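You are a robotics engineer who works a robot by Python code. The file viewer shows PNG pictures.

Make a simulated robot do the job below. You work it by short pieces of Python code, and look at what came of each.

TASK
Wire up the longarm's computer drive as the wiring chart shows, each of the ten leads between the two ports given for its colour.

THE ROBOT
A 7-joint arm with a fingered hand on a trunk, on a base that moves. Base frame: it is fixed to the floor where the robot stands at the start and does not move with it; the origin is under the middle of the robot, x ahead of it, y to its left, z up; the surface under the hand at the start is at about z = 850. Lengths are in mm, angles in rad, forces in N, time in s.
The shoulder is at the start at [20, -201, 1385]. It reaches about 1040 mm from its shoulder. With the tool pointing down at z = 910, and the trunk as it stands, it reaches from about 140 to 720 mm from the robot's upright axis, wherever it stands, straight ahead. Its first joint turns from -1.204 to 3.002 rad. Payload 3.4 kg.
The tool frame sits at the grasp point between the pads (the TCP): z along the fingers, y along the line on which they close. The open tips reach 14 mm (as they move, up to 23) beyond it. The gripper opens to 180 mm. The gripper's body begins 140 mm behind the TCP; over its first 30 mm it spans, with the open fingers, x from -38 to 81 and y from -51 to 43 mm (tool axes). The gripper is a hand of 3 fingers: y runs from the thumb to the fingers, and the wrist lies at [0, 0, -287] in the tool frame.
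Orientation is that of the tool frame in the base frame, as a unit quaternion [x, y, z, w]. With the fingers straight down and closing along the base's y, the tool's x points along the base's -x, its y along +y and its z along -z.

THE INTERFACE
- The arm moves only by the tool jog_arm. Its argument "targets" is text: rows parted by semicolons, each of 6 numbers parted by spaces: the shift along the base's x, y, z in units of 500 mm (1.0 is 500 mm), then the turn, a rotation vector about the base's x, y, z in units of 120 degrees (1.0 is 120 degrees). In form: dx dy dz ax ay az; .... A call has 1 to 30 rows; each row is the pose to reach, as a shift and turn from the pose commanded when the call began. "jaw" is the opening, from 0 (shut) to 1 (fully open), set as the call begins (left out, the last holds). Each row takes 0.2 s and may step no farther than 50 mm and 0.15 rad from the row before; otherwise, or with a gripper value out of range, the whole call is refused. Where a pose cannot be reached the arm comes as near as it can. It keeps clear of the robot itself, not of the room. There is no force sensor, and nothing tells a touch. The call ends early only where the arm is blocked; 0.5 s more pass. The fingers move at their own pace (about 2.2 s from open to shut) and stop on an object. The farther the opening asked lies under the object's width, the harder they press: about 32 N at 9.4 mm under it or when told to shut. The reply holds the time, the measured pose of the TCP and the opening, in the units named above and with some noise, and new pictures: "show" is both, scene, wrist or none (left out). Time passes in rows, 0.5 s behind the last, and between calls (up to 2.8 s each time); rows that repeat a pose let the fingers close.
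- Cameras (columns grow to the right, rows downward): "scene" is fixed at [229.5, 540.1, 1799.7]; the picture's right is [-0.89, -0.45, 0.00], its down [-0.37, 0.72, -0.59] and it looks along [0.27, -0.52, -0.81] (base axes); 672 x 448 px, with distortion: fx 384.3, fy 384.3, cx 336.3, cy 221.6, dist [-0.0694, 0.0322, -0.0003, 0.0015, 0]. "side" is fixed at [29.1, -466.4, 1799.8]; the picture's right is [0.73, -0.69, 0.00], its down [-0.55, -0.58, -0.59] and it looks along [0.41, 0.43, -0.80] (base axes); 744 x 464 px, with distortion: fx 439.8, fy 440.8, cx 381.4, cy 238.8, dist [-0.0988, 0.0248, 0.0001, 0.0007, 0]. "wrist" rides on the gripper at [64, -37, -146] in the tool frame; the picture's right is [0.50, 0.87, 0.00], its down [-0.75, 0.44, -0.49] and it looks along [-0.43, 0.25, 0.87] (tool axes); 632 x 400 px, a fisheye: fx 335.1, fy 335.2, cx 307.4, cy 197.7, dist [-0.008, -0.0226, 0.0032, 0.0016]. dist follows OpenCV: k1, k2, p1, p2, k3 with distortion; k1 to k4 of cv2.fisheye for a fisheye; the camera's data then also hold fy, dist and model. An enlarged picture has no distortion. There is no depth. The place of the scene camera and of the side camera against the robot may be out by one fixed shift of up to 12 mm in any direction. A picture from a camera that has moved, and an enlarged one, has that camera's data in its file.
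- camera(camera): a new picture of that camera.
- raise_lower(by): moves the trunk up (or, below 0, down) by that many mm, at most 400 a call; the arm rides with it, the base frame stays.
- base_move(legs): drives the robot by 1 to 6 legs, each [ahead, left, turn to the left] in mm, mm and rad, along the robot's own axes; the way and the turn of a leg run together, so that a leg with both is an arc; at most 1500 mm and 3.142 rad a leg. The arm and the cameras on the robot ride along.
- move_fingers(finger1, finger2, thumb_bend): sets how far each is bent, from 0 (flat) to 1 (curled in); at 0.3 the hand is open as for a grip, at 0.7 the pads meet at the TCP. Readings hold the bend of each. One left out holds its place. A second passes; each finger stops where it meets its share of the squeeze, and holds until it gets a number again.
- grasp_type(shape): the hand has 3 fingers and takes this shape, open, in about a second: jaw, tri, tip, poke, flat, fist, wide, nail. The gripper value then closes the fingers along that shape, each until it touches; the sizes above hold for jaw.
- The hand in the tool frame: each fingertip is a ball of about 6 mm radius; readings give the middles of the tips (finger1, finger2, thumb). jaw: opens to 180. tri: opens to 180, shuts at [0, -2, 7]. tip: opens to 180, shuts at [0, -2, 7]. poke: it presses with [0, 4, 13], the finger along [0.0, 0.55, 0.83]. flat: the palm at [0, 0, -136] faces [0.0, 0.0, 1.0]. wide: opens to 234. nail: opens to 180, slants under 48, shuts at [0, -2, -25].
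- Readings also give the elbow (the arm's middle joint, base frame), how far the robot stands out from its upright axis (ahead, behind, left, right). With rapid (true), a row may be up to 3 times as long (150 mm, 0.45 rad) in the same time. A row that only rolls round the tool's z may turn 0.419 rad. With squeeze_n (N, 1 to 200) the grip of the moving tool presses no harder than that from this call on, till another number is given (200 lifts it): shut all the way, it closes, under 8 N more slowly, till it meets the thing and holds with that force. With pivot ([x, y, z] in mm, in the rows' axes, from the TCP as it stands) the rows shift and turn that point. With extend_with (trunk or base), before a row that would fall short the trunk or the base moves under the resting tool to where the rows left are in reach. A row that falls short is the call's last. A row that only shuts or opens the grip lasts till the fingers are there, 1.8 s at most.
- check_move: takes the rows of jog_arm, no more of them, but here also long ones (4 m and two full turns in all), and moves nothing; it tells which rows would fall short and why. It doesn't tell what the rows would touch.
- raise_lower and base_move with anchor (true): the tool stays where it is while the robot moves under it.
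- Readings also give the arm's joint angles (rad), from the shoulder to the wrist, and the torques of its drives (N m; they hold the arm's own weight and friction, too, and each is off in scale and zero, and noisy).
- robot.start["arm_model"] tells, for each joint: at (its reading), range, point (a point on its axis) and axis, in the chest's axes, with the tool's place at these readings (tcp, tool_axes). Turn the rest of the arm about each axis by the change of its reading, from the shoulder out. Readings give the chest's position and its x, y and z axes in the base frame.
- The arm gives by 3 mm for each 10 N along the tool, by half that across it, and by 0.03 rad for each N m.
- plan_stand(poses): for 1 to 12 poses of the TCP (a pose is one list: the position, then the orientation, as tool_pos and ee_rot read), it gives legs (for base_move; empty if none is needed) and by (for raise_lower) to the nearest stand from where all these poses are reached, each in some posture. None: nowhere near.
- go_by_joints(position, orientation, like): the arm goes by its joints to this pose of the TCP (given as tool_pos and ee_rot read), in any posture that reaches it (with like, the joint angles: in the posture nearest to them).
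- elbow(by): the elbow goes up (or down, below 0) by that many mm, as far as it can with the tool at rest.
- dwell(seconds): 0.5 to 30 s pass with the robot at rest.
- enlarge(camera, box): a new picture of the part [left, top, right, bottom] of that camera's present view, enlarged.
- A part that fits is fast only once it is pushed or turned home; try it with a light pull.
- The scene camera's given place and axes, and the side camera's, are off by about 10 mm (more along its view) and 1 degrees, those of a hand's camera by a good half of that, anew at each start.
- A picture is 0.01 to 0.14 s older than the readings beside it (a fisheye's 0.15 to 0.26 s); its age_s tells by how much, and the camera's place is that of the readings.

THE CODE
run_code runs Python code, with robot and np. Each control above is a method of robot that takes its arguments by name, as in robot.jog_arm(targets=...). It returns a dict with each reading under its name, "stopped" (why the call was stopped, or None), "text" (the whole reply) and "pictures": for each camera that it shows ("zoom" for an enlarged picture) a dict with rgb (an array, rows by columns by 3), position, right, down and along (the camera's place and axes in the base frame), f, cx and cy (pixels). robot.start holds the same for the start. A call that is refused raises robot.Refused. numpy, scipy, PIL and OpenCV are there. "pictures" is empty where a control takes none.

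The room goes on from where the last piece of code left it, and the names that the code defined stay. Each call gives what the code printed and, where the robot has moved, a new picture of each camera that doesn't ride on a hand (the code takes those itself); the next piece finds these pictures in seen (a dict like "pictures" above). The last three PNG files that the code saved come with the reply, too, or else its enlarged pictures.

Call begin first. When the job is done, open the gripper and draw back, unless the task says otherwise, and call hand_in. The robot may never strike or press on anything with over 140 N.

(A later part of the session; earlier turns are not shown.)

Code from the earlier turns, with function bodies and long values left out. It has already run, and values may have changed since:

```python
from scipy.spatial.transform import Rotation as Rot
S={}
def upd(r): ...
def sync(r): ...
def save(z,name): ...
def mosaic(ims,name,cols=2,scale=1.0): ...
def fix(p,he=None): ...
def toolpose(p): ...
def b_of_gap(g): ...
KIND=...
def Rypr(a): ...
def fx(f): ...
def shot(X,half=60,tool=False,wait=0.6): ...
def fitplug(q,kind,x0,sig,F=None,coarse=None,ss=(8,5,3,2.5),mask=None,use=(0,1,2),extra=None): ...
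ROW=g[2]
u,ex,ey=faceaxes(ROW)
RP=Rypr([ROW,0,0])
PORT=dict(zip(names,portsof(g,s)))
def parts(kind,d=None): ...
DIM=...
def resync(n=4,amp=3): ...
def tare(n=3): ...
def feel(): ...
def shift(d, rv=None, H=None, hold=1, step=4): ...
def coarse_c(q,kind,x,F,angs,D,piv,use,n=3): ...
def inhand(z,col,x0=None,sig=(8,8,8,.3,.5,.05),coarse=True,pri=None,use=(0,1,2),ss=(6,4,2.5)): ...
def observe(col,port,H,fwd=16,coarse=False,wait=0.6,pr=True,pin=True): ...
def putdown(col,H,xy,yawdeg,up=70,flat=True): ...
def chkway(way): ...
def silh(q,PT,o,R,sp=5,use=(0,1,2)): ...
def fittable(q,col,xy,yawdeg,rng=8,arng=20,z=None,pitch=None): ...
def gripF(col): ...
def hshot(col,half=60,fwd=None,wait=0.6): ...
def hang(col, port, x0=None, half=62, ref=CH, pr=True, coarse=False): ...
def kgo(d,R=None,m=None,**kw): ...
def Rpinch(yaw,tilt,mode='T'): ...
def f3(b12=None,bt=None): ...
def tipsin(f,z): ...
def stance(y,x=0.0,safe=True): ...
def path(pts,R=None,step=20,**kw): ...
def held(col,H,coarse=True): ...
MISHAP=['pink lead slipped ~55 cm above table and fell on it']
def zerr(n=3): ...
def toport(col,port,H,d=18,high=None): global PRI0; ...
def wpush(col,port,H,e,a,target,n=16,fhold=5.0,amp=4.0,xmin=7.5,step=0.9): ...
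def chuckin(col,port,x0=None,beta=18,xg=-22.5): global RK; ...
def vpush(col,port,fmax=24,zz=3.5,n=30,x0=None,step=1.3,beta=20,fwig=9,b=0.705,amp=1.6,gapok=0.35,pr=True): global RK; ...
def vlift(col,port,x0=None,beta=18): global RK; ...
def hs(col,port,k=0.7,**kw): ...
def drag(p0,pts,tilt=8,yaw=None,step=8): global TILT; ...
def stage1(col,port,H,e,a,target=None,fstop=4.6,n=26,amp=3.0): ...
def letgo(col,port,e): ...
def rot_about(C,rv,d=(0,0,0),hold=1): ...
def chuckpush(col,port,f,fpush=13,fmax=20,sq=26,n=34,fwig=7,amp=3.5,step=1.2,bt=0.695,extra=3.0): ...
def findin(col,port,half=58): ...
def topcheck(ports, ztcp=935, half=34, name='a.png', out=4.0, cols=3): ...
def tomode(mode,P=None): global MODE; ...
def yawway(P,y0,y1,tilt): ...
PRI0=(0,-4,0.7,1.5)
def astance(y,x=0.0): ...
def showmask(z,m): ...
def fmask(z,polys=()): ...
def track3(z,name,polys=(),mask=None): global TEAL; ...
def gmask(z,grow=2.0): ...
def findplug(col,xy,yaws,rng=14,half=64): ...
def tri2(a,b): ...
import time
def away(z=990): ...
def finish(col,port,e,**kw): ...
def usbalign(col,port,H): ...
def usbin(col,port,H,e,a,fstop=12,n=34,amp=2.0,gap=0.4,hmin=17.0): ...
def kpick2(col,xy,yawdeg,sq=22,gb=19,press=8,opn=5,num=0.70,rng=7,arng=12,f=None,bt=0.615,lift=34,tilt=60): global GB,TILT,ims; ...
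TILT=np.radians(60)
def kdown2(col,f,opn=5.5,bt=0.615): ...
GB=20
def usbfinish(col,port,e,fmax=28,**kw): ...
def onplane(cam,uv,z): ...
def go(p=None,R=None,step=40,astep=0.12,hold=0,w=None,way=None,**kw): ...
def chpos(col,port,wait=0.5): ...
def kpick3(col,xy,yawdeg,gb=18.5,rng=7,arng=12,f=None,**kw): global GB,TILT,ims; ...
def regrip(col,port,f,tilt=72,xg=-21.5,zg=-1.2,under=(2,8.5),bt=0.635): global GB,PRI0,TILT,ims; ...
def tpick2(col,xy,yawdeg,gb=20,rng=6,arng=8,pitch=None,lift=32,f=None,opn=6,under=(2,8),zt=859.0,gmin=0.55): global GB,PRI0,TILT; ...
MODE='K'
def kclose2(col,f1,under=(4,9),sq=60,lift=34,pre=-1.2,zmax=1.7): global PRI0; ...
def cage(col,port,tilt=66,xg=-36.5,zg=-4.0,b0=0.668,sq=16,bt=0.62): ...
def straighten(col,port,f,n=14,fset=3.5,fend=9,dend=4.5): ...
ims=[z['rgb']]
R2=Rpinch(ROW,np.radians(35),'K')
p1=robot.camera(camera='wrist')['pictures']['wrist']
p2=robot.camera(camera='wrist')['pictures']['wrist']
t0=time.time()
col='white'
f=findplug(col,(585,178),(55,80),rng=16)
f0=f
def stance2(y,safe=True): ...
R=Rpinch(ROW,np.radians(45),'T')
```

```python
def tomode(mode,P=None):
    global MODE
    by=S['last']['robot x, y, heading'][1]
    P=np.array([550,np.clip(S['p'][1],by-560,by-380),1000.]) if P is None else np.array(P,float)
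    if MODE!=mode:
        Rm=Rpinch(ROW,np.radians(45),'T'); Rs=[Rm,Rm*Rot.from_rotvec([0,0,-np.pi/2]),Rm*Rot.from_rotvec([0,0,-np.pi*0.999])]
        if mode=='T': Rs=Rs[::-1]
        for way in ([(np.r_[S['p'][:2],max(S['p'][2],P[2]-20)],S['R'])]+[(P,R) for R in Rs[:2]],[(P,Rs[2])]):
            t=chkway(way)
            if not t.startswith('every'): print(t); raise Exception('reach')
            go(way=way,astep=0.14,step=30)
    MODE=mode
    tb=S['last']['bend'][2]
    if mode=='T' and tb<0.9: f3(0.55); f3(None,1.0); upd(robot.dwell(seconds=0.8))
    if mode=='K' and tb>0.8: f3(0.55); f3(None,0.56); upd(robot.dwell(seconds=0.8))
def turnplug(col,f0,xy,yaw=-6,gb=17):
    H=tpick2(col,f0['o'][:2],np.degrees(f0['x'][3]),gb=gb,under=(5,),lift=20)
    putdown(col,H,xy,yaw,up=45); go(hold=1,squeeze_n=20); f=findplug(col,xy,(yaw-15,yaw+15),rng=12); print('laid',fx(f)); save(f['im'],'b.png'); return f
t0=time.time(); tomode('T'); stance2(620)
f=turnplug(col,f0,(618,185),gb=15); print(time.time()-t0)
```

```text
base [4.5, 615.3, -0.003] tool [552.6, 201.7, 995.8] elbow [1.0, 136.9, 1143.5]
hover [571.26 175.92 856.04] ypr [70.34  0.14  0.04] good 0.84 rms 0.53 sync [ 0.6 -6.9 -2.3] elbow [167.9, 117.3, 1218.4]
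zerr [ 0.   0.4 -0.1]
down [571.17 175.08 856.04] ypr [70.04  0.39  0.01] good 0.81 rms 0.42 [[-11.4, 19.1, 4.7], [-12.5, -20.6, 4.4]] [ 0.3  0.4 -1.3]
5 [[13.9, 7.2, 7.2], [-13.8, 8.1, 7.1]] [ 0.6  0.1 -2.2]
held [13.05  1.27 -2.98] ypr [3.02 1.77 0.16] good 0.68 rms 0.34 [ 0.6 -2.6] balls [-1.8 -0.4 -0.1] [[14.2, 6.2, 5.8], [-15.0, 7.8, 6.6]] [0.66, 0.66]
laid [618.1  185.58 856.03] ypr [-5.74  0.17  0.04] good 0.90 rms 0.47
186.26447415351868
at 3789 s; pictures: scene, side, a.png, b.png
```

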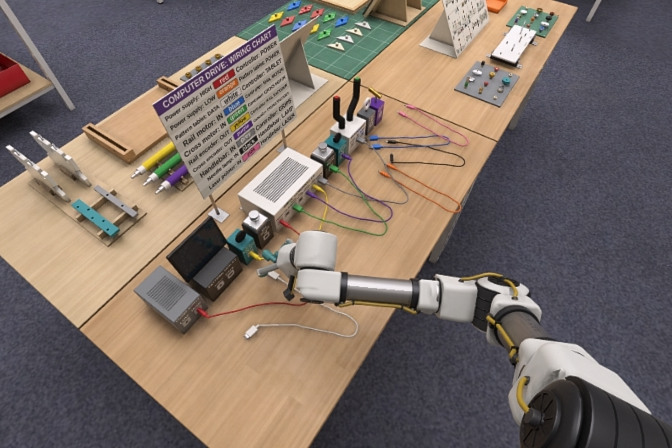

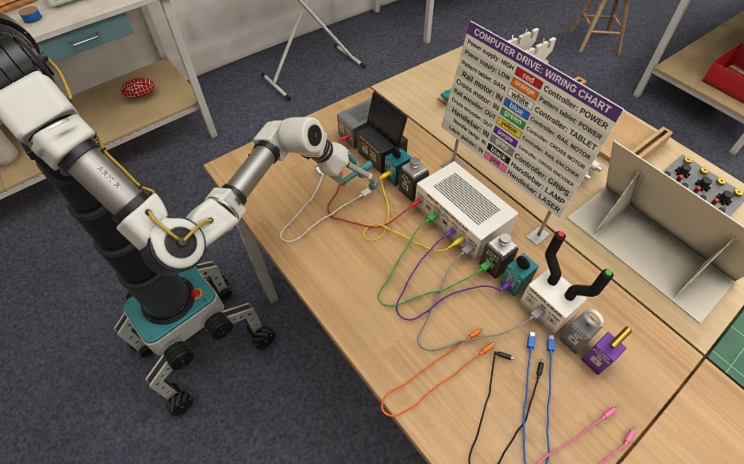

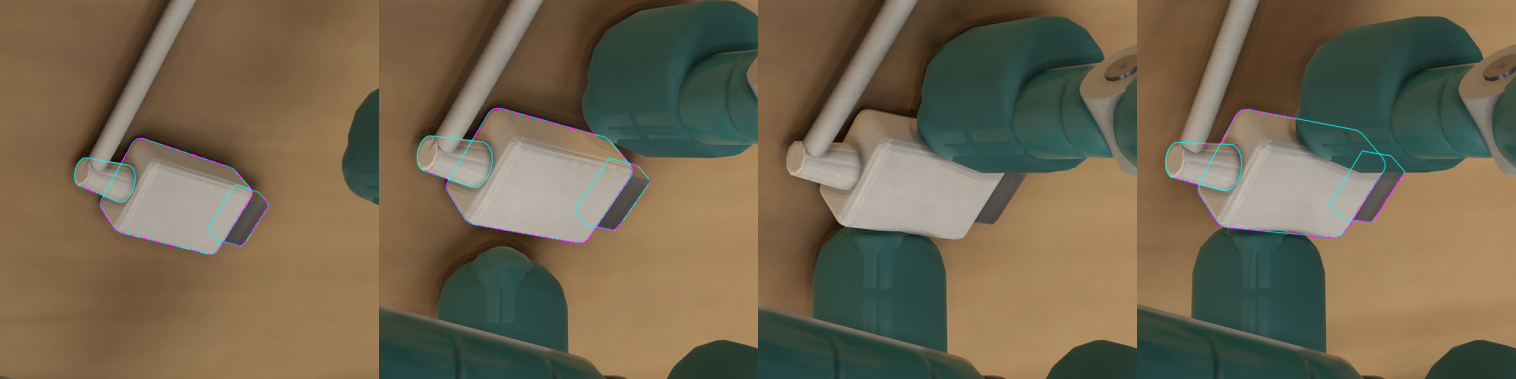

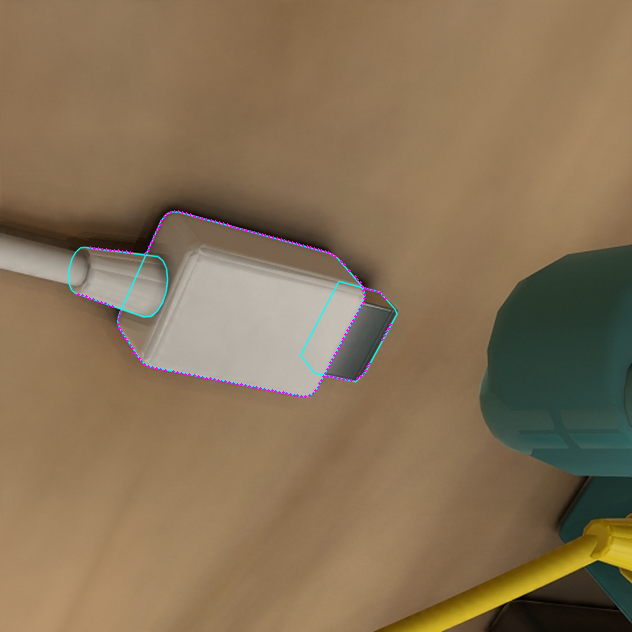

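```python
def elbowup(z=1310):
    e=S['last']['elbow'][2]
    if e<z-50: r=upd(robot.elbow(by=float(z-e))); upd(robot.dwell(seconds=0.5)); sync(S['last']); resync()
def kclose2(col,f1,under=(3.5,9.5),sq=27,lift=34,pre=-1.2):
    global PRI0
    w=DIM[KIND[col]]['w']; go(hold=1,squeeze_n=sq); r=f3(b_of_gap(w-pre)); F0=feel(); print(r['fingertips'][:2],np.round(F0,1),end=' ')
    for k in range(6):
        go(S['p']+[0,0,-0.7],hold=1); F=feel(); print('%.1f'%F[2],end=' ')
        if F[2]<-1.8: break
    go(S['p']+[0,0,0.5],hold=1)
    p,z=hshot(col); f2=fittable(fix(z),col,f1['o'][:2],np.degrees(f1['x'][3]),rng=2,arng=4,z=f1['o'][2]); print('tips',np.round(tipsin(f2,z)[:2],1).tolist(),'g %.2f'%f2['good'])
    for i,d in enumerate(under):
        r=f3(b_of_gap(w-d)); print(d,r['fingertips'][:2],np.round(feel(),1),end=' ')
        if i==0: go(S['p']+[0,0,3.5],step=1.5,hold=1)
    print(); p,z=hshot(col,wait=0.5); ims.append(z['rgb'])
    go(S['p']+[0,0,6],step=2); r=go(S['p']+[0,0,lift-8],step=6,hold=2)
    T=np.array(r['fingertips'][:2]); Fo,FR=gripF(col); m=FR.inv().apply(T.mean(0)-Fo)
    PRI0=(0.2,m[2]-1.5,0.5,2.0)
    p,z=hshot(col); H=inhand(z,col,[GB+3,0,m[2]-1.5,0,0,0],pri=PRI0); H['pri']=PRI0; ims.append(H['im'])
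    print('held',fx(H),np.round(H['at'],1),'balls',np.round(m,1),T.tolist(),r['bend'][:2]); H['full']=p; H['from']=f1
    mosaic(ims,'a.png',cols=4,scale=0.6); return H
t0=time.time(); f0=f; go(S['p']+[-20,0,50]); tomode('K'); elbowup(); port='TABLET'
H=kpick3(col,f0['o'][:2],-5.7,gb=22); print(time.time()-t0)
```

```text
hover [619.13 185.26 856.02] ypr [-5.62  0.2  -0.01] good 0.92 rms 0.42 sync [0.17 0.38 0.49] elbow [42.0, 97.0, 1204.4]
down [615.63 185.13 856.01] ypr [-5.44  0.19 -0.03] good 0.45 rms 0.39 [[-21.5, -18.2, -0.6], [-21.6, 20.9, -0.2]]  -4.0
[[17.3, 9.7, 7.2], [-17.4, 9.6, 6.7]] [-0.6  0.1 -0.2] -1.2 -0.3 0.1 -2.5 tips [[-23.7, -17.7, 0.9], [-24.0, 16.3, 1.6]] g 0.80
3.5 [[14.2, 13.0, 5.1], [-13.2, 12.2, 5.1]] [-0.  -0.2 -5.4] 9.5 [[13.2, 9.1, 9.1], [-14.2, 10.8, 8.8]] [-1.  -0.3  0.4] 
held [28.25 -0.74  7.22] ypr [-0.3  -1.4   3.98] good 0.77 rms 0.44 [-0.6  6.5] balls [ 4.3 -0.8  7.6] [[14.6, 0.0, 7.7], [-12.9, -0.2, 6.1]] [0.67, 0.68]
122.33710050582886
at 3829 s; pictures: scene, side, a.png
```

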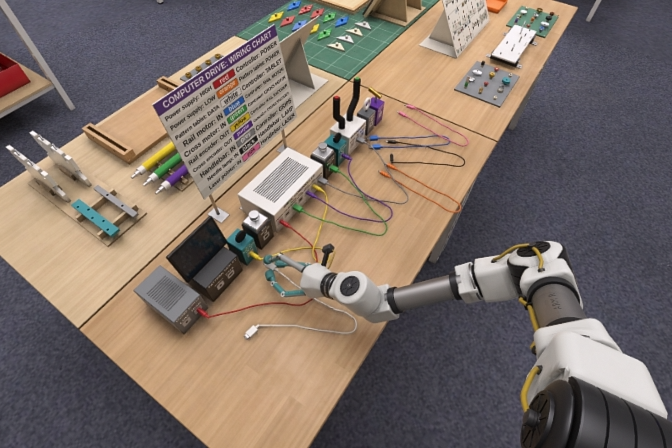

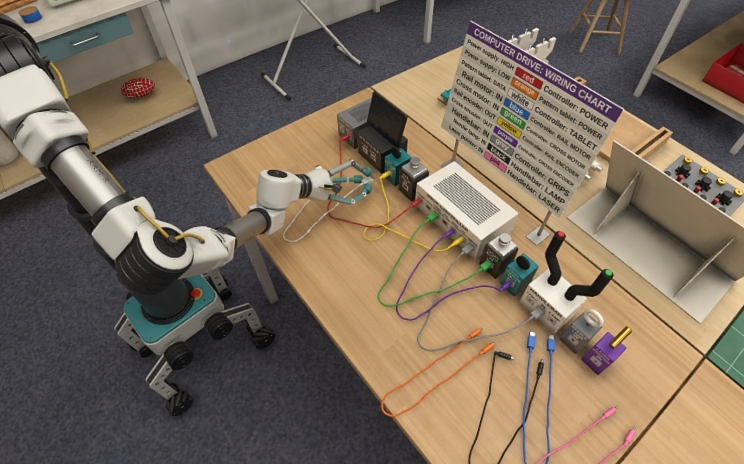

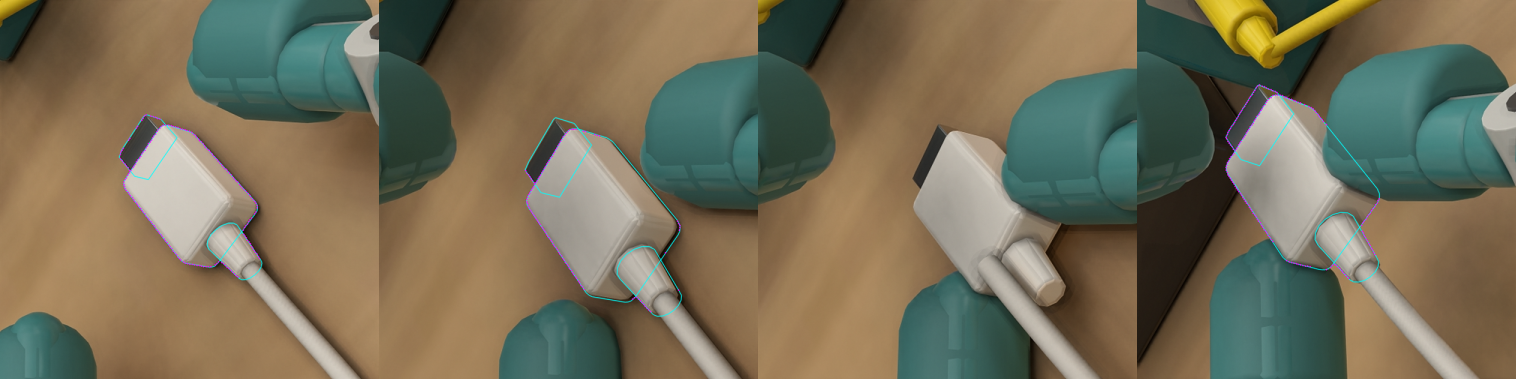

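```python
t0=time.time()
for i in range(3): r=upd(robot.dwell(seconds=0.5)); print(r['fingertips'],r['bend'])
Rc=Rpinch(ROW,TILT,'K'); path([(570,175,930),(555,120,955)],Rc,step=14); H=held(col,H); assert H['good']>0.4
stance2(520,safe=False); H=held(col,H); print(H['at'],S['last']['fingertips']); assert H['good']>0.4
H,e,a=usbalign(col,port,H); print(S['last']['fingertips'],time.time()-t0)
```

```text
[[14.6, 0.0, 7.7], [-12.9, -0.2, 6.1], [0.3, -26.6, 7.1]] [0.67, 0.68, 0.61]
[[14.6, 0.0, 7.7], [-12.9, -0.2, 6.1], [0.3, -26.6, 7.1]] [0.67, 0.68, 0.61]
[[14.6, 0.0, 7.7], [-12.9, -0.2, 6.1], [0.3, -26.6, 7.1]] [0.67, 0.68, 0.61]
held [28.21 -1.    8.03] ypr [-0.87 -3.18  4.34] good 0.77 rms 0.46 [[14.6, 0.0, 7.7], [-13.0, -1.4, 5.9]]
base [2.5, 529.5, 0.004] tool [552.0, 40.0, 959.7] elbow [14.7, -37.2, 1293.8]
held [38.78 -0.09  7.42] ypr [-0.11 -3.19  0.15] good 0.28 rms 0.32 [[9.6, 1.9, 5.7], [-13.4, 14.5, 8.0]]
(np.float64(-0.008338792953183655), np.float64(5.264075054016906)) [[9.6, 1.9, 5.7], [-13.4, 14.5, 8.0], [0.3, -26.6, 7.1]]
Traceback (most recent call last):
  File "code263", line 4, in <module>
    stance2(520,safe=False); H=held(col,H); print(H['at'],S['last']['fingertips']); assert H['good']>0.4
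                                                                                           ^^^^^^^^^^^^^
AssertionError
at 3844 s; pictures: scene, side, 8444_zoom.png, 8459_zoom.png
```

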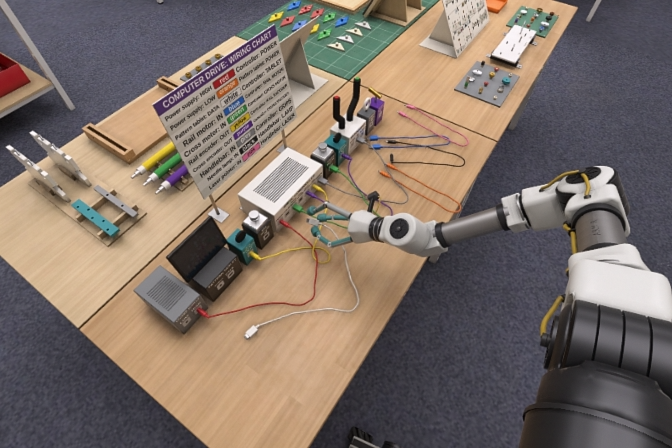

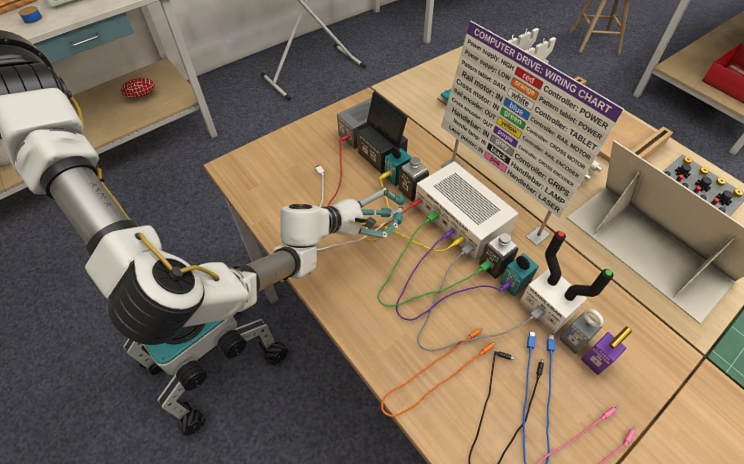

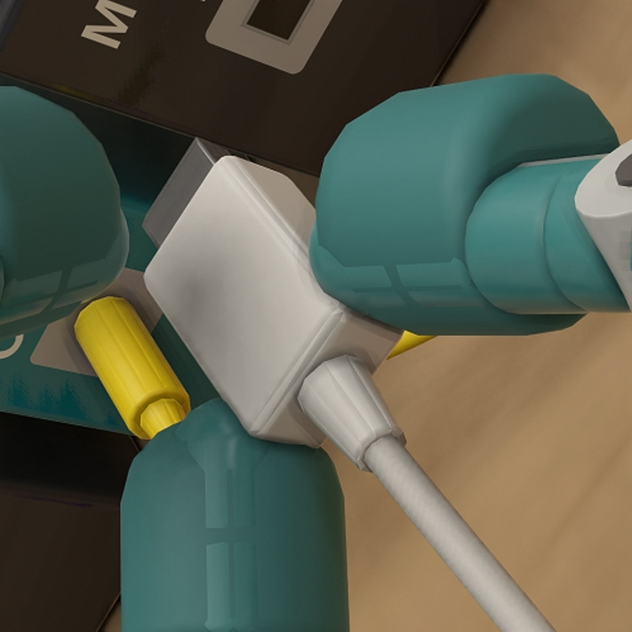

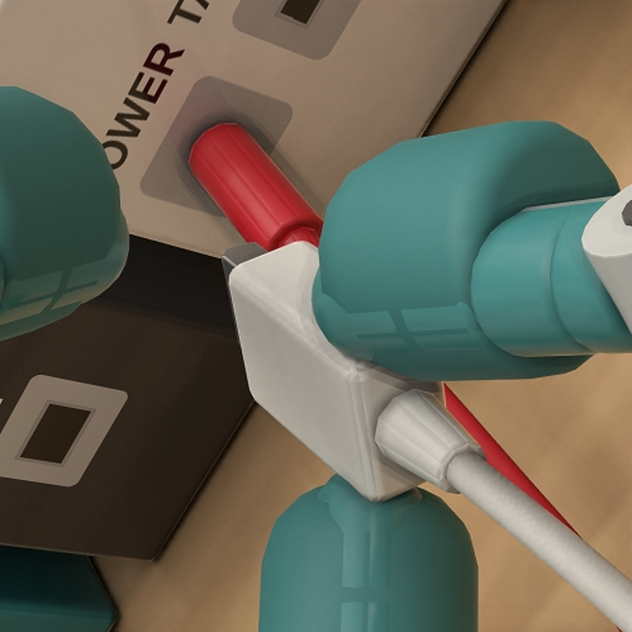

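```python
t0=time.time(); Rc=S['R']; path([(570,165,945),(585,175,882)],Rc,step=12,hold=1); ims=[]
r=f3(b_of_gap(17.85-3.5)); r=upd(robot.dwell(seconds=0.6)); print(r['fingertips'],r['bend'])
def refit(col):
    T=np.array(S['last']['fingertips'][:2]); Fo,FR=gripF(col); m=FR.inv().apply(T.mean(0)-Fo); p,z=hshot(col); pri=(m[1],m[2]-1.5,0.7,2.0)
    H=inhand(z,col,[GB+m[0]+1,m[1],m[2]-1.5,0,0,0],pri=pri); H['pri']=pri; t=np.array([H['R'].inv().apply(t_-H['o']) for t_ in T])
    print('held',fx(H),'tips in plug',np.round(t,1).tolist(),T.tolist()); return H
H=refit(col); ims.append(H['im']); mosaic(ims,'a.png'); print(time.time()-t0)
```

```text
[[12.5, 8.3, 7.0], [-12.4, 6.9, 7.2], [0.3, -26.6, 7.1]] [0.66, 0.66, 0.61]
held [ 26.64  -3.52 -10.61] ypr [-6.01 12.94 -1.71] good 0.13 rms 0.57 tips in plug [[-27.2, -11.8, 4.6], [-29.1, 13.0, 6.0]] [[12.5, 8.3, 7.0], [-12.4, 6.9, 7.2]]
28.663821935653687
at 3851 s; pictures: scene, side, a.png
```

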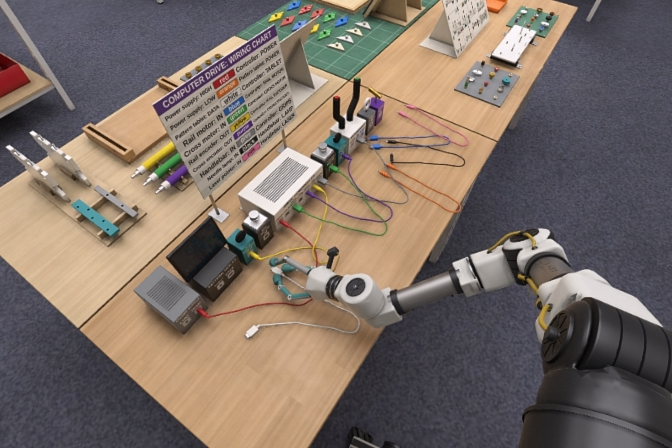

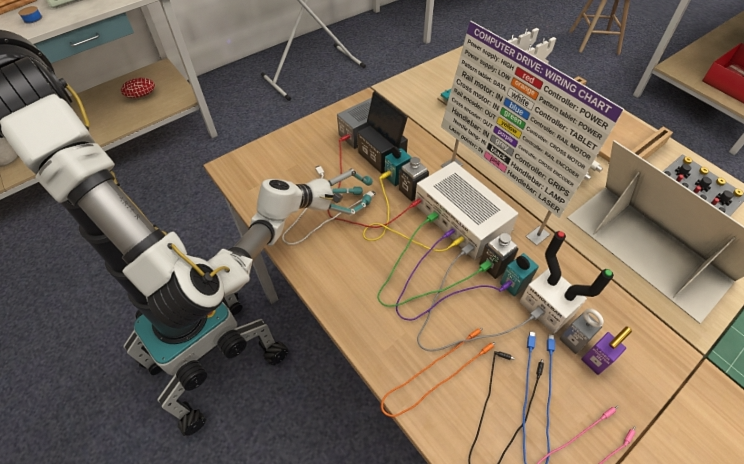

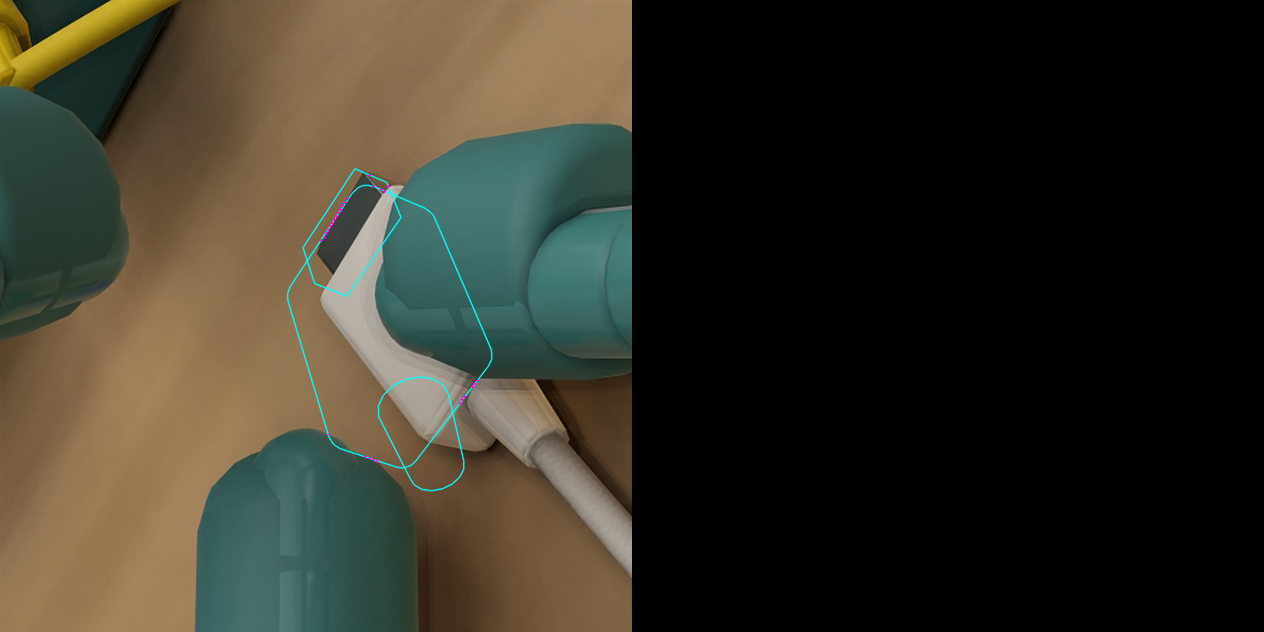

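```python
MISHAP.append('white plug dropped ~2 cm from pinch onto table')
def kclose3(col,f1,sq=22,lift=34,pre=-2.5,num=0.72):
    global PRI0
    w=DIM[KIND[col]]['w']; go(hold=1,squeeze_n=sq); r=f3(b_of_gap(w-pre)); F0=feel(); print(r['fingertips'][:2],np.round(F0,1),end=' ')
    for k in range(6):
        go(S['p']+[0,0,-0.7],hold=1); F=feel(); print('%.1f'%F[2],end=' ')
        if F[2]<-1.8: break
    go(S['p']+[0,0,0.7],hold=1)
    p,z=hshot(col); f2=fittable(fix(z),col,f1['o'][:2],np.degrees(f1['x'][3]),rng=2,arng=4,z=f1['o'][2]); print('tips',np.round(tipsin(f2,z)[:2],1).tolist(),'g %.2f'%f2['good'],np.round(feel(),1))
    r=f3(num); print(r['fingertips'][:2],np.round(feel(),1)); p,z=hshot(col,wait=0.6); ims.append(z['rgb']); print(S['last']['fingertips'][:2])
    go(S['p']+[0,0,6],step=2); r=go(S['p']+[0,0,lift-8],step=6,hold=2)
    H=refit(col); PRI0=H['pri']; ims.append(H['im']); mosaic(ims,'a.png',cols=4,scale=0.6); return H
kclose2=kclose3
t0=time.time(); f3(0.56,0.56); go(S['p']+[-5,0,14],hold=1); f=findplug(col,(615,175),(-6,),rng=10); print(fx(f)); assert f['good']>0.6
H=kpick3(col,f['o'][:2],np.degrees(f['x'][3]),gb=22); print(time.time()-t0)
```

```text
[614.19 171.3  856.01] ypr [-5.03  0.21  0.02] good 0.84 rms 0.47
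hover [613.74 172.25 856.02] ypr [-4.99  0.2   0.  ] good 0.81 rms 0.35 sync [-0.29  2.88  0.69] elbow [53.6, 26.0, 1172.0]
down [614.18 170.84 855.99] ypr [-4.92  0.31 -0.02] good 0.72 rms 0.46 [[-24.4, -18.2, 0.7], [-24.7, 19.0, 0.8]]  -1.3 -4.3
[[16.7, 10.7, 6.5], [-16.9, 9.3, 6.8]] [ 0.2  0.2 -0.6] 0.9 -0.4 0.1 0.1 -3.5 tips [[-24.6, -15.8, -0.3], [-24.2, 17.0, 0.9]] g 0.55 [-0.7 -0.2 -3.3]
[[14.2, 6.2, 7.5], [-13.2, 6.7, 7.0]] [ 1.1  0.1 -0.6]
[[14.2, 6.6, 7.7], [-13.2, 6.7, 7.0]]
held [27.14  0.41 -1.36] ypr [2.38 2.36 0.72] good 0.72 rms 0.35 tips in plug [[-26.2, -13.5, 1.8], [-25.7, 13.9, 1.8]] [[14.2, 6.6, 7.7], [-13.2, 6.7, 7.0]]
116.9851508140564
at 3880 s; pictures: scene, side, a.png
```

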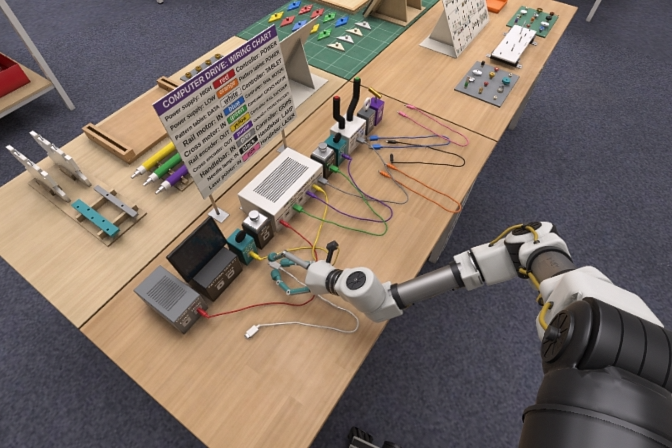

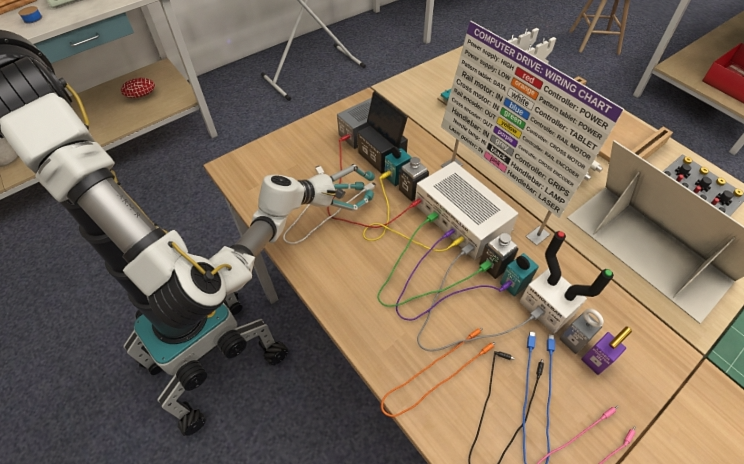

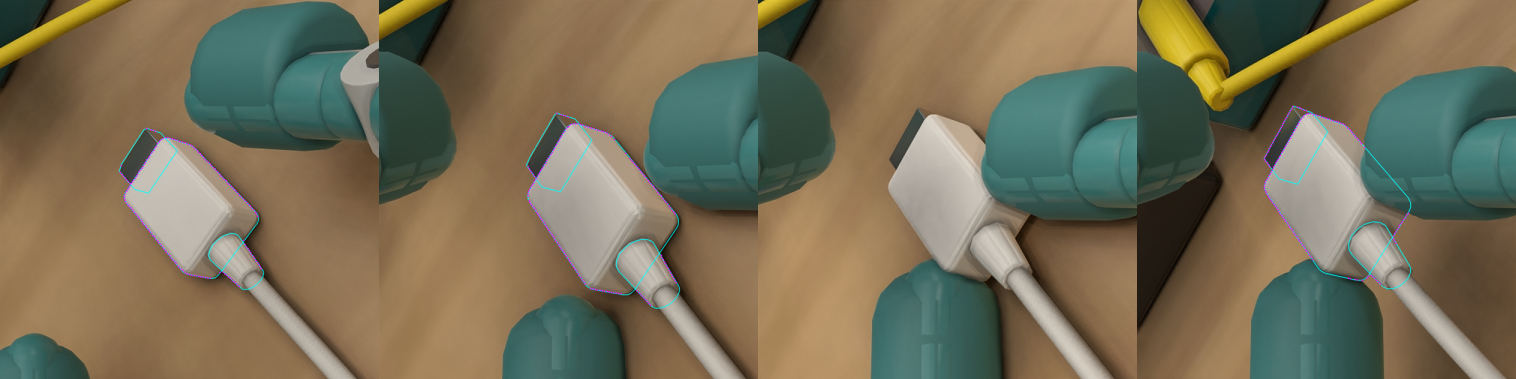

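```python
t0=time.time(); Rc=Rpinch(ROW,TILT,'K'); path([(570,165,925),(570,40,930)],Rc,step=12); H=held(col,H); assert H['good']>0.4
H,e,a=usbalign(col,port,H); print(S['last']['fingertips']); assert H['good']>0.4 and np.hypot(e[1],e[2])<1.3 and np.abs(a).max()<2
shift([0.5,-0.5*e[1],-0.5*e[2]]); tare(2); H,e,a=observe(col,port,H)
H,e,a=usbin(col,port,H,e,a,fstop=9,gap=3.5,hmin=18); print(time.time()-t0)
```

```text
held [26.87  0.03 -0.53] ypr [1.85 0.91 0.78] good 0.75 rms 0.36 [[14.2, 6.6, 7.7], [-13.2, 6.7, 7.0]]
e [-17.21   1.01   0.58] ang [ 0.1 -0.1  0.4] hand 27.0 [-0.7 -0.4] [1.6 1. ] g 0.70 ncc 0.93 F [-0.2  0.  -0.1]
e [-10.19  -0.41   0.29] ang [0.2 0.  0.6] hand 26.8 [-0.9 -0.1] [1.8 1.1] g 0.77 ncc 0.91 F [0.1 0.1 0.2]
e [-5.31  0.49 -0.48] ang [0.2 0.4 0.7] hand 26.8 [-0.9 -0.1] [1.8 1.4] g 0.76 ncc 0.91 F [ 3.4  0.  -2. ]
e [-2.33 -0.33  0.26] ang [0.3 0.6 0.7] hand 26.8 [-0.8 -0.2] [1.8 1.5] g 0.77 ncc 0.90 F [ 3.4  0.1 -1.6]
[[14.2, 6.6, 7.7], [-13.2, 6.7, 7.0], [0.4, -26.5, 7.7]]
e [-2.27 -0.29  0.18] ang [0.3 0.5 0.7] hand 26.8 [-0.8 -0.2] [1.8 1.5] g 0.76 ncc 0.89 F [ 0.9 -0.1 -0.7]
 [-1.7 -0.4 -0.0 a0,1,1 h27 F-0.1] [-1.0 0.4 -0.2 a0,1,1 h27 F1.1] [-0.3 0.1 0.4 a-0,0,1 h26 F0.6] [0.2 0.1 0.4 a-0,-0,1 h26 F3.2] [0.6 0.0 0.4 a1,-0,1 h26 F3.5] [0.8 -0.0 0.5 a1,-1,1 h26 F4.9] [1.3 0.0 0.3 a1,-1,1 h25 F5.3] [1.3 0.0 0.4 a-0,-2,1 h25 F5.3] [1.2 -0.1 0.6 a-1,-2,1 h22 F4.3] [1.0 -0.2 0.6 a-0,-1,1 h20 F4.4] [1.0 -0.2 0.6 a-1,-1,1 h20 F5.9] [0.7 -0.0 0.5 a-2,-1,1 h17 F3.2] [[11.8, 7.2, 6.8], [-11.0, 7.6, 6.7], [0.4, -26.5, 7.7]] g 0.64 ncc 0.94
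225.84676432609558
at 3911 s; pictures: scene, side, c.png, a.png
```

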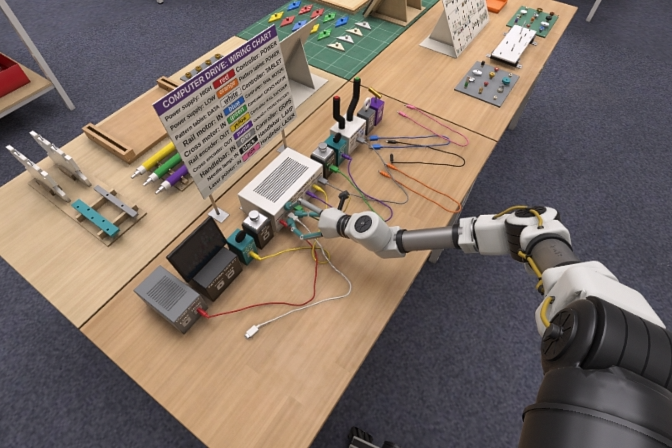

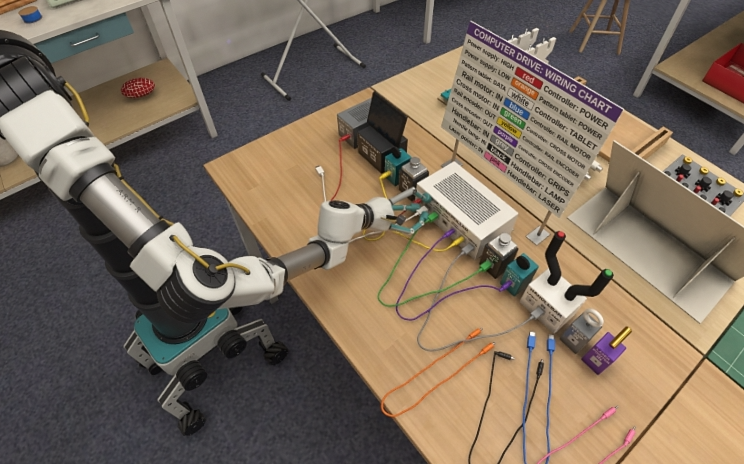

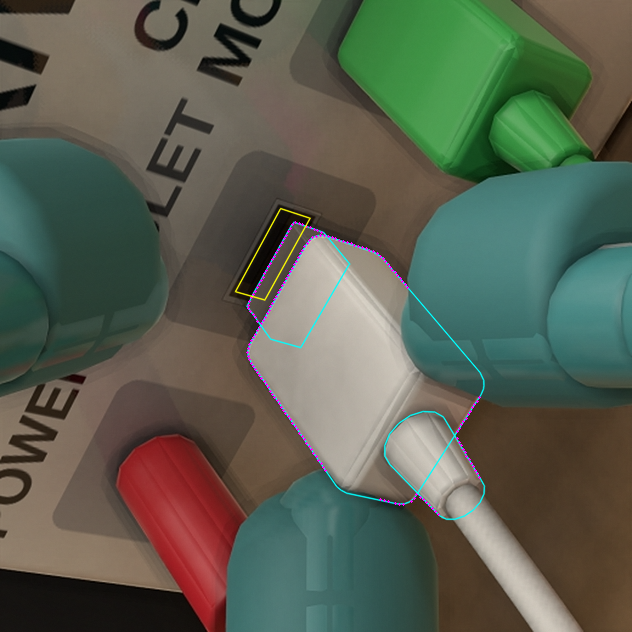

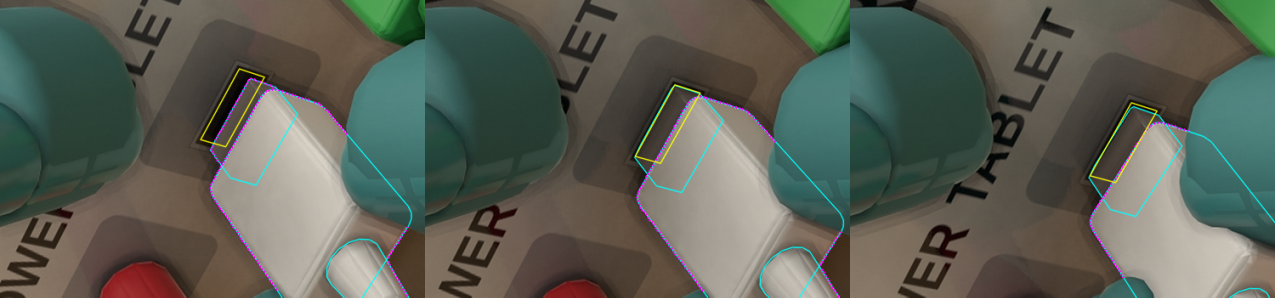

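```python
t0=time.time(); ims=[]; S['hx']=np.array([-8.2,0,0,np.radians(-2),np.radians(-1),np.radians(1)])
f=hang(col,port,half=66,coarse=True); ims.append(f['im'])
for k in range(2):
    shift([0.9,0,-2.4],step=1.2); x=S['hx'].copy(); x[4]-=0.08; f=hang(col,port,x,half=66,coarse=True)
ims.append(f['im']); print(S['last']['fingertips'])
f3(0.655); shift([-1,0,6],step=2); shift([-12,0,8],step=4); x=S['hx'].copy(); x[4]-=0.05; f=hang(col,port,x,half=66,coarse=True); ims.append(f['im']); mosaic(ims,'a.png',cols=3,scale=0.8); print(time.time()-t0)
```

```text
depth 1.2 ang [-1.9 -1.6  1.3] tips [[-16.9, -10.9, 2.6], [-17.4, 11.9, 1.7], [0.8, 1.2, 30.9]] g 0.67 ncc 0.94 F [ 4.5 -0.1 -2.1]
depth 1.0 ang [-1.3 -5.8  0.6] tips [[-15.8, -11.1, 2.9], [-16.3, 11.8, 2.9], [3.2, 0.5, 29.4]] g 0.65 ncc 0.94 F [ 5.3  0.  -2.6]
depth 1.0 ang [-0.7 -9.6  0.5] tips [[-16.0, -11.1, 2.4], [-16.3, 11.8, 2.4], [4.9, 0.3, 27.6]] g 0.65 ncc 0.90 F [ 6.2  0.2 -4.4]
[[11.8, 6.2, 7.4], [-11.1, 6.4, 6.7], [0.4, -26.5, 7.7]]
depth 1.2 ang [-12.3 -25.6   0.3] tips [[-18.8, -22.1, 21.6], [-24.2, 7.9, 25.0], [6.9, -2.9, 43.5]] g 0.32 ncc 0.93 F [ 2.6  0.1 -1.2]
51.93258833885193
at 3920 s; pictures: scene, side, a.png
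```

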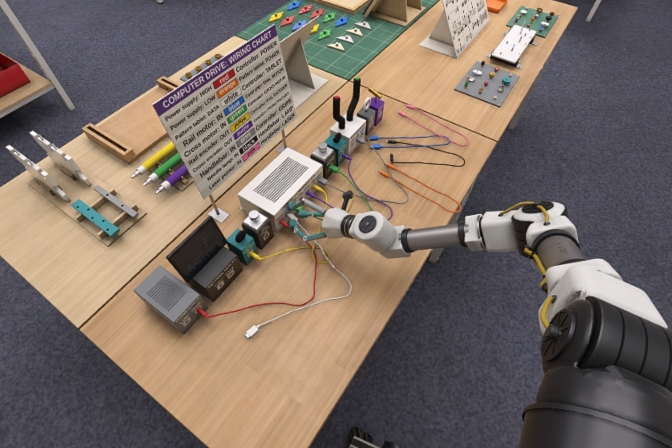

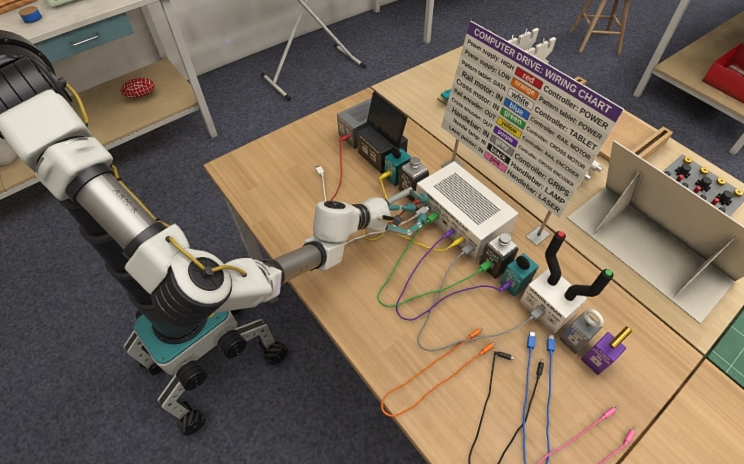

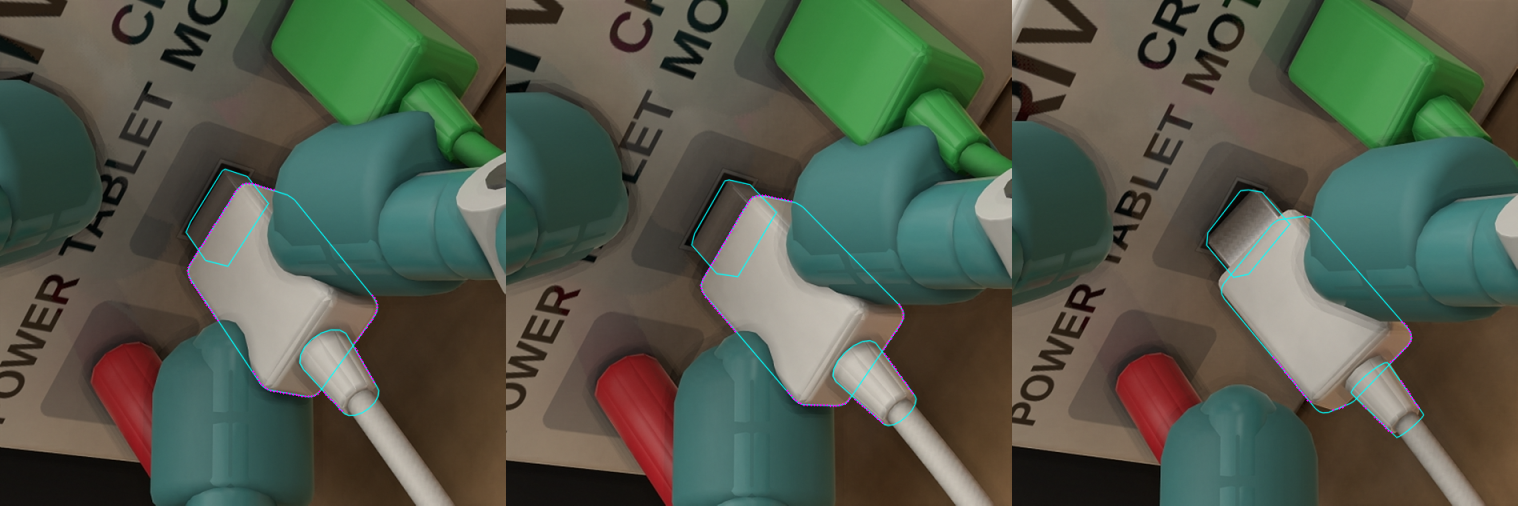

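```python
def hangbest(col,port,pits=(-12,-22,-32),yaws=(-10,0,10),half=66):
    k=KIND[col]; l=DIM[k]['l']; p,z=shot(PORT[port]-18*u+[0,0,-5],half); q=fix(z)
    X,sc,vis=track3(z,port,silh(q,parts(k),PORT[port]+RP.apply([-7,0,-3]),RP*Rypr([0,-0.3,0]))[3]); F=(X,RP); st=[]
    D=np.array([[a,b,c] for a in np.arange(-2,2.1,1) for b in (-1,0,1) for c in (-1.5,-0.75,0,0.75)])
    for pit in pits:
        for yw in yaws:
            R=Rypr(np.radians([yw,pit,0])); x0=np.r_[-R.apply([l-1,0,0]),np.radians([yw,pit,0])]
            st+=coarse_c(q,k,x0,F,[np.radians([a,b,0]) for a in (-3,0,3) for b in (-3,0,3)],D,l,(0,1,2),n=1)
    def ex_(x,o,R):
        t=x[:3]+Rypr(x[3:]).apply([l,0,0]); return [t[1]/0.7,t[2]/0.9]
    f=max([fitplug(q,k,x,[10,10,10,.3,.3,.1],F=F,ss=(8,5,2.5),extra=ex_) for x in st],key=lambda f:f['good']); S['hx']=f['x']; f['z']=z; f['X']=X; tp,tR=toolpose(z)
    f['tip']=f['x'][:3]+Rypr(f['x'][3:]).apply([l,0,0]); f['tips']=np.array([f['R'].inv().apply(tp+tR.apply(t)-f['o']) for t in S['last']['fingertips']])
    print('tip',np.round(f['tip'],1),'ang',np.round(np.degrees(f['x'][3:]),1),'tips',np.round(f['tips'],1).tolist(),'g %.2f'%f['good']); return f
t0=time.time(); shift([-22,4,4],step=5); f=hangbest(col,port); p=robot.camera(camera='wrist')['pictures']['wrist']; mosaic([f['im'],p['rgb']],'a.png'); print(time.time()-t0)
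```

```text
tip [-0.1 -0.7  0. ] ang [ -7.1 -14.4  15.6] tips [[-43.6, -9.1, 30.1], [-47.0, 20.7, 23.6], [-21.0, 15.0, 50.5]] g 0.75
13.519523620605469
at 3922 s; pictures: scene, side, a.png
```

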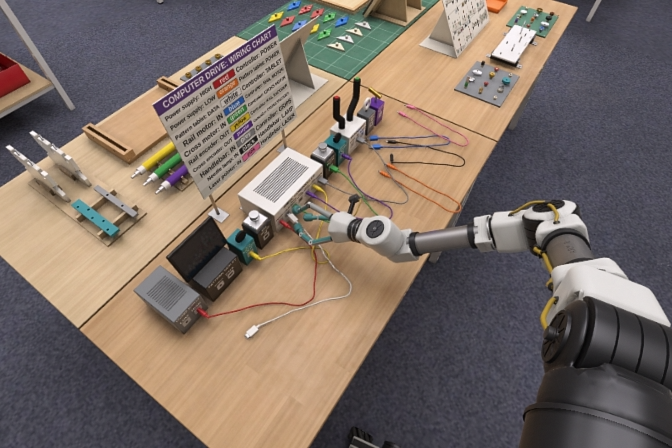

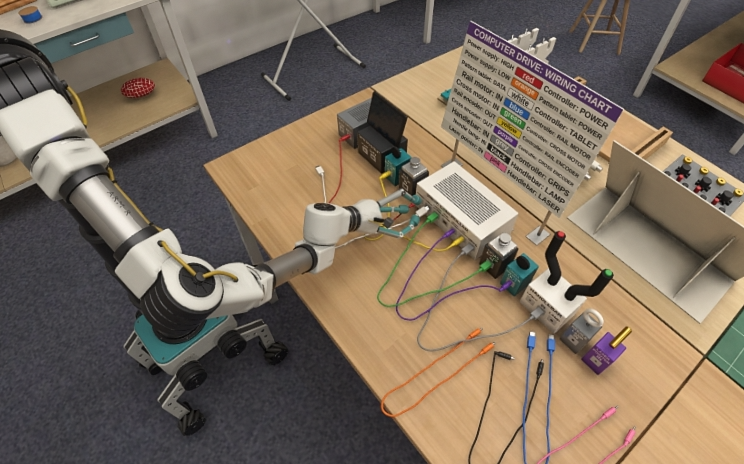

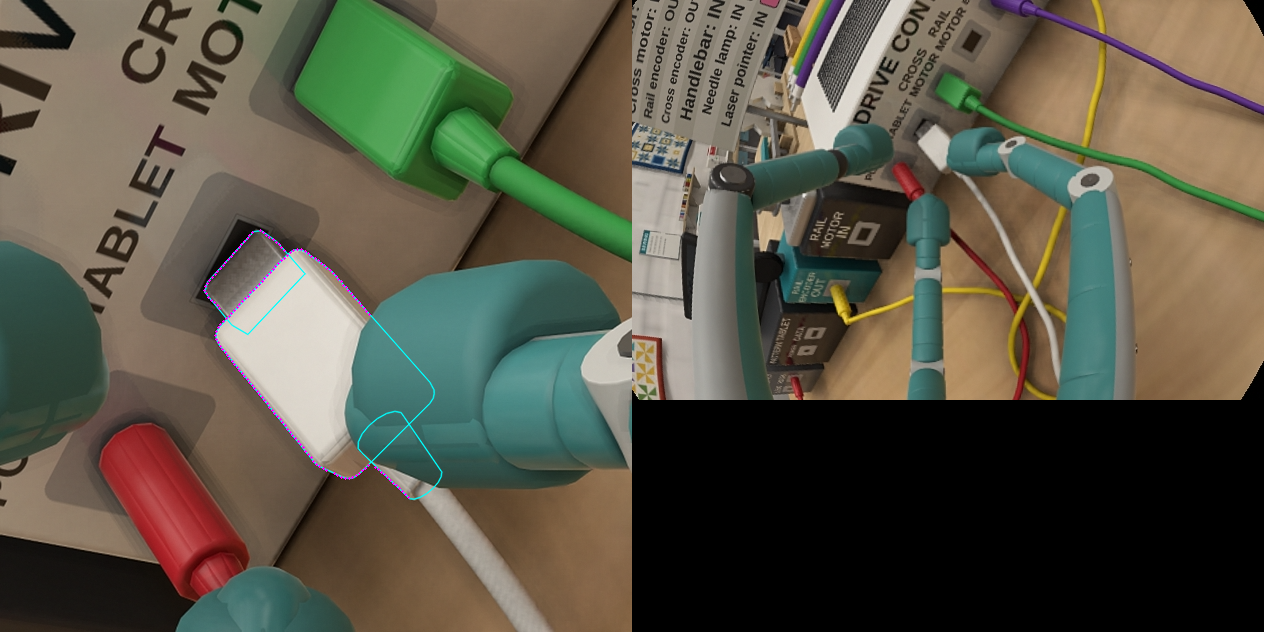

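```python
t0=time.time(); ims=[]; MS=np.array([0,6.7,7.])
def tipsport(f):
    tp,tR=toolpose(f['z']); return np.array([RP.inv().apply(tp+tR.apply(t)-f['X']) for t in S['last']['fingertips']])
def scoop(col,port,f,tilt=62,xg=-22.5,b=0.671):
    R=Rpinch(ROW,np.radians(tilt),'K'); pp=lambda f,d:f['x'][:3]+Rypr(f['x'][3:]*[1,1,0]).apply(d)
    f3(b,0.585); kgo(pp(f,[-47,0,22]),R,MS,step=6,hold=1); resync()
    for d in ([-47,0,4],[-45,0,-13.5],[-35,0,-13.5],[xg,0,-13]):
        a=np.degrees(f['x'][3:5]); f=hangbest(col,port,(a[1],),(a[0],)); assert f['good']>0.35
        shift(pp(f,d)-tipsport(f)[:2].mean(0),step=3)
    a=np.degrees(f['x'][3:5]); f=hangbest(col,port,(a[1],),(a[0],)); ims.append(f['im']); return f
try: f=scoop(col,port,f)
finally:
    p,z=shot(PORT[port]-20*u,66); mosaic(ims+[z['rgb']],'a.png',cols=2); print(time.time()-t0)
```

```text
tip [ 0.  -0.7 -0. ] ang [ -6.9 -14.5  15.9] tips [[-45.6, -5.5, 24.1], [-48.2, 15.9, 17.9], [-19.7, 15.9, 48.3]] g 0.70
tip [-0.5 -0.8  0.3] ang [ -7.1 -14.8  16.4] tips [[-45.2, -8.9, 7.5], [-47.8, 12.5, 1.1], [-19.1, 12.6, 31.4]] g 0.94
tip [-0.4 -0.6  0.1] ang [-11.2 -15.3   5.8] tips [[-43.1, -15.8, -11.8], [-47.0, 6.2, -12.6], [-17.9, 2.1, 15.7]] g 0.72
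tip [-0.5 -0.6  0.1] ang [-12.8 -15.6   2.7] tips [[-33.3, -13.1, -13.9], [-38.2, 8.6, -14.2], [-8.3, 3.9, 14.3]] g 0.82
tip [-0.2 -0.5  0. ] ang [-15.1 -15.5   4.2] tips [[-19.8, -12.9, -12.0], [-26.2, 8.2, -13.1], [4.5, 5.4, 16.0]] g 0.93
71.90118622779846
at 3936 s; pictures: scene, side, a.png
```

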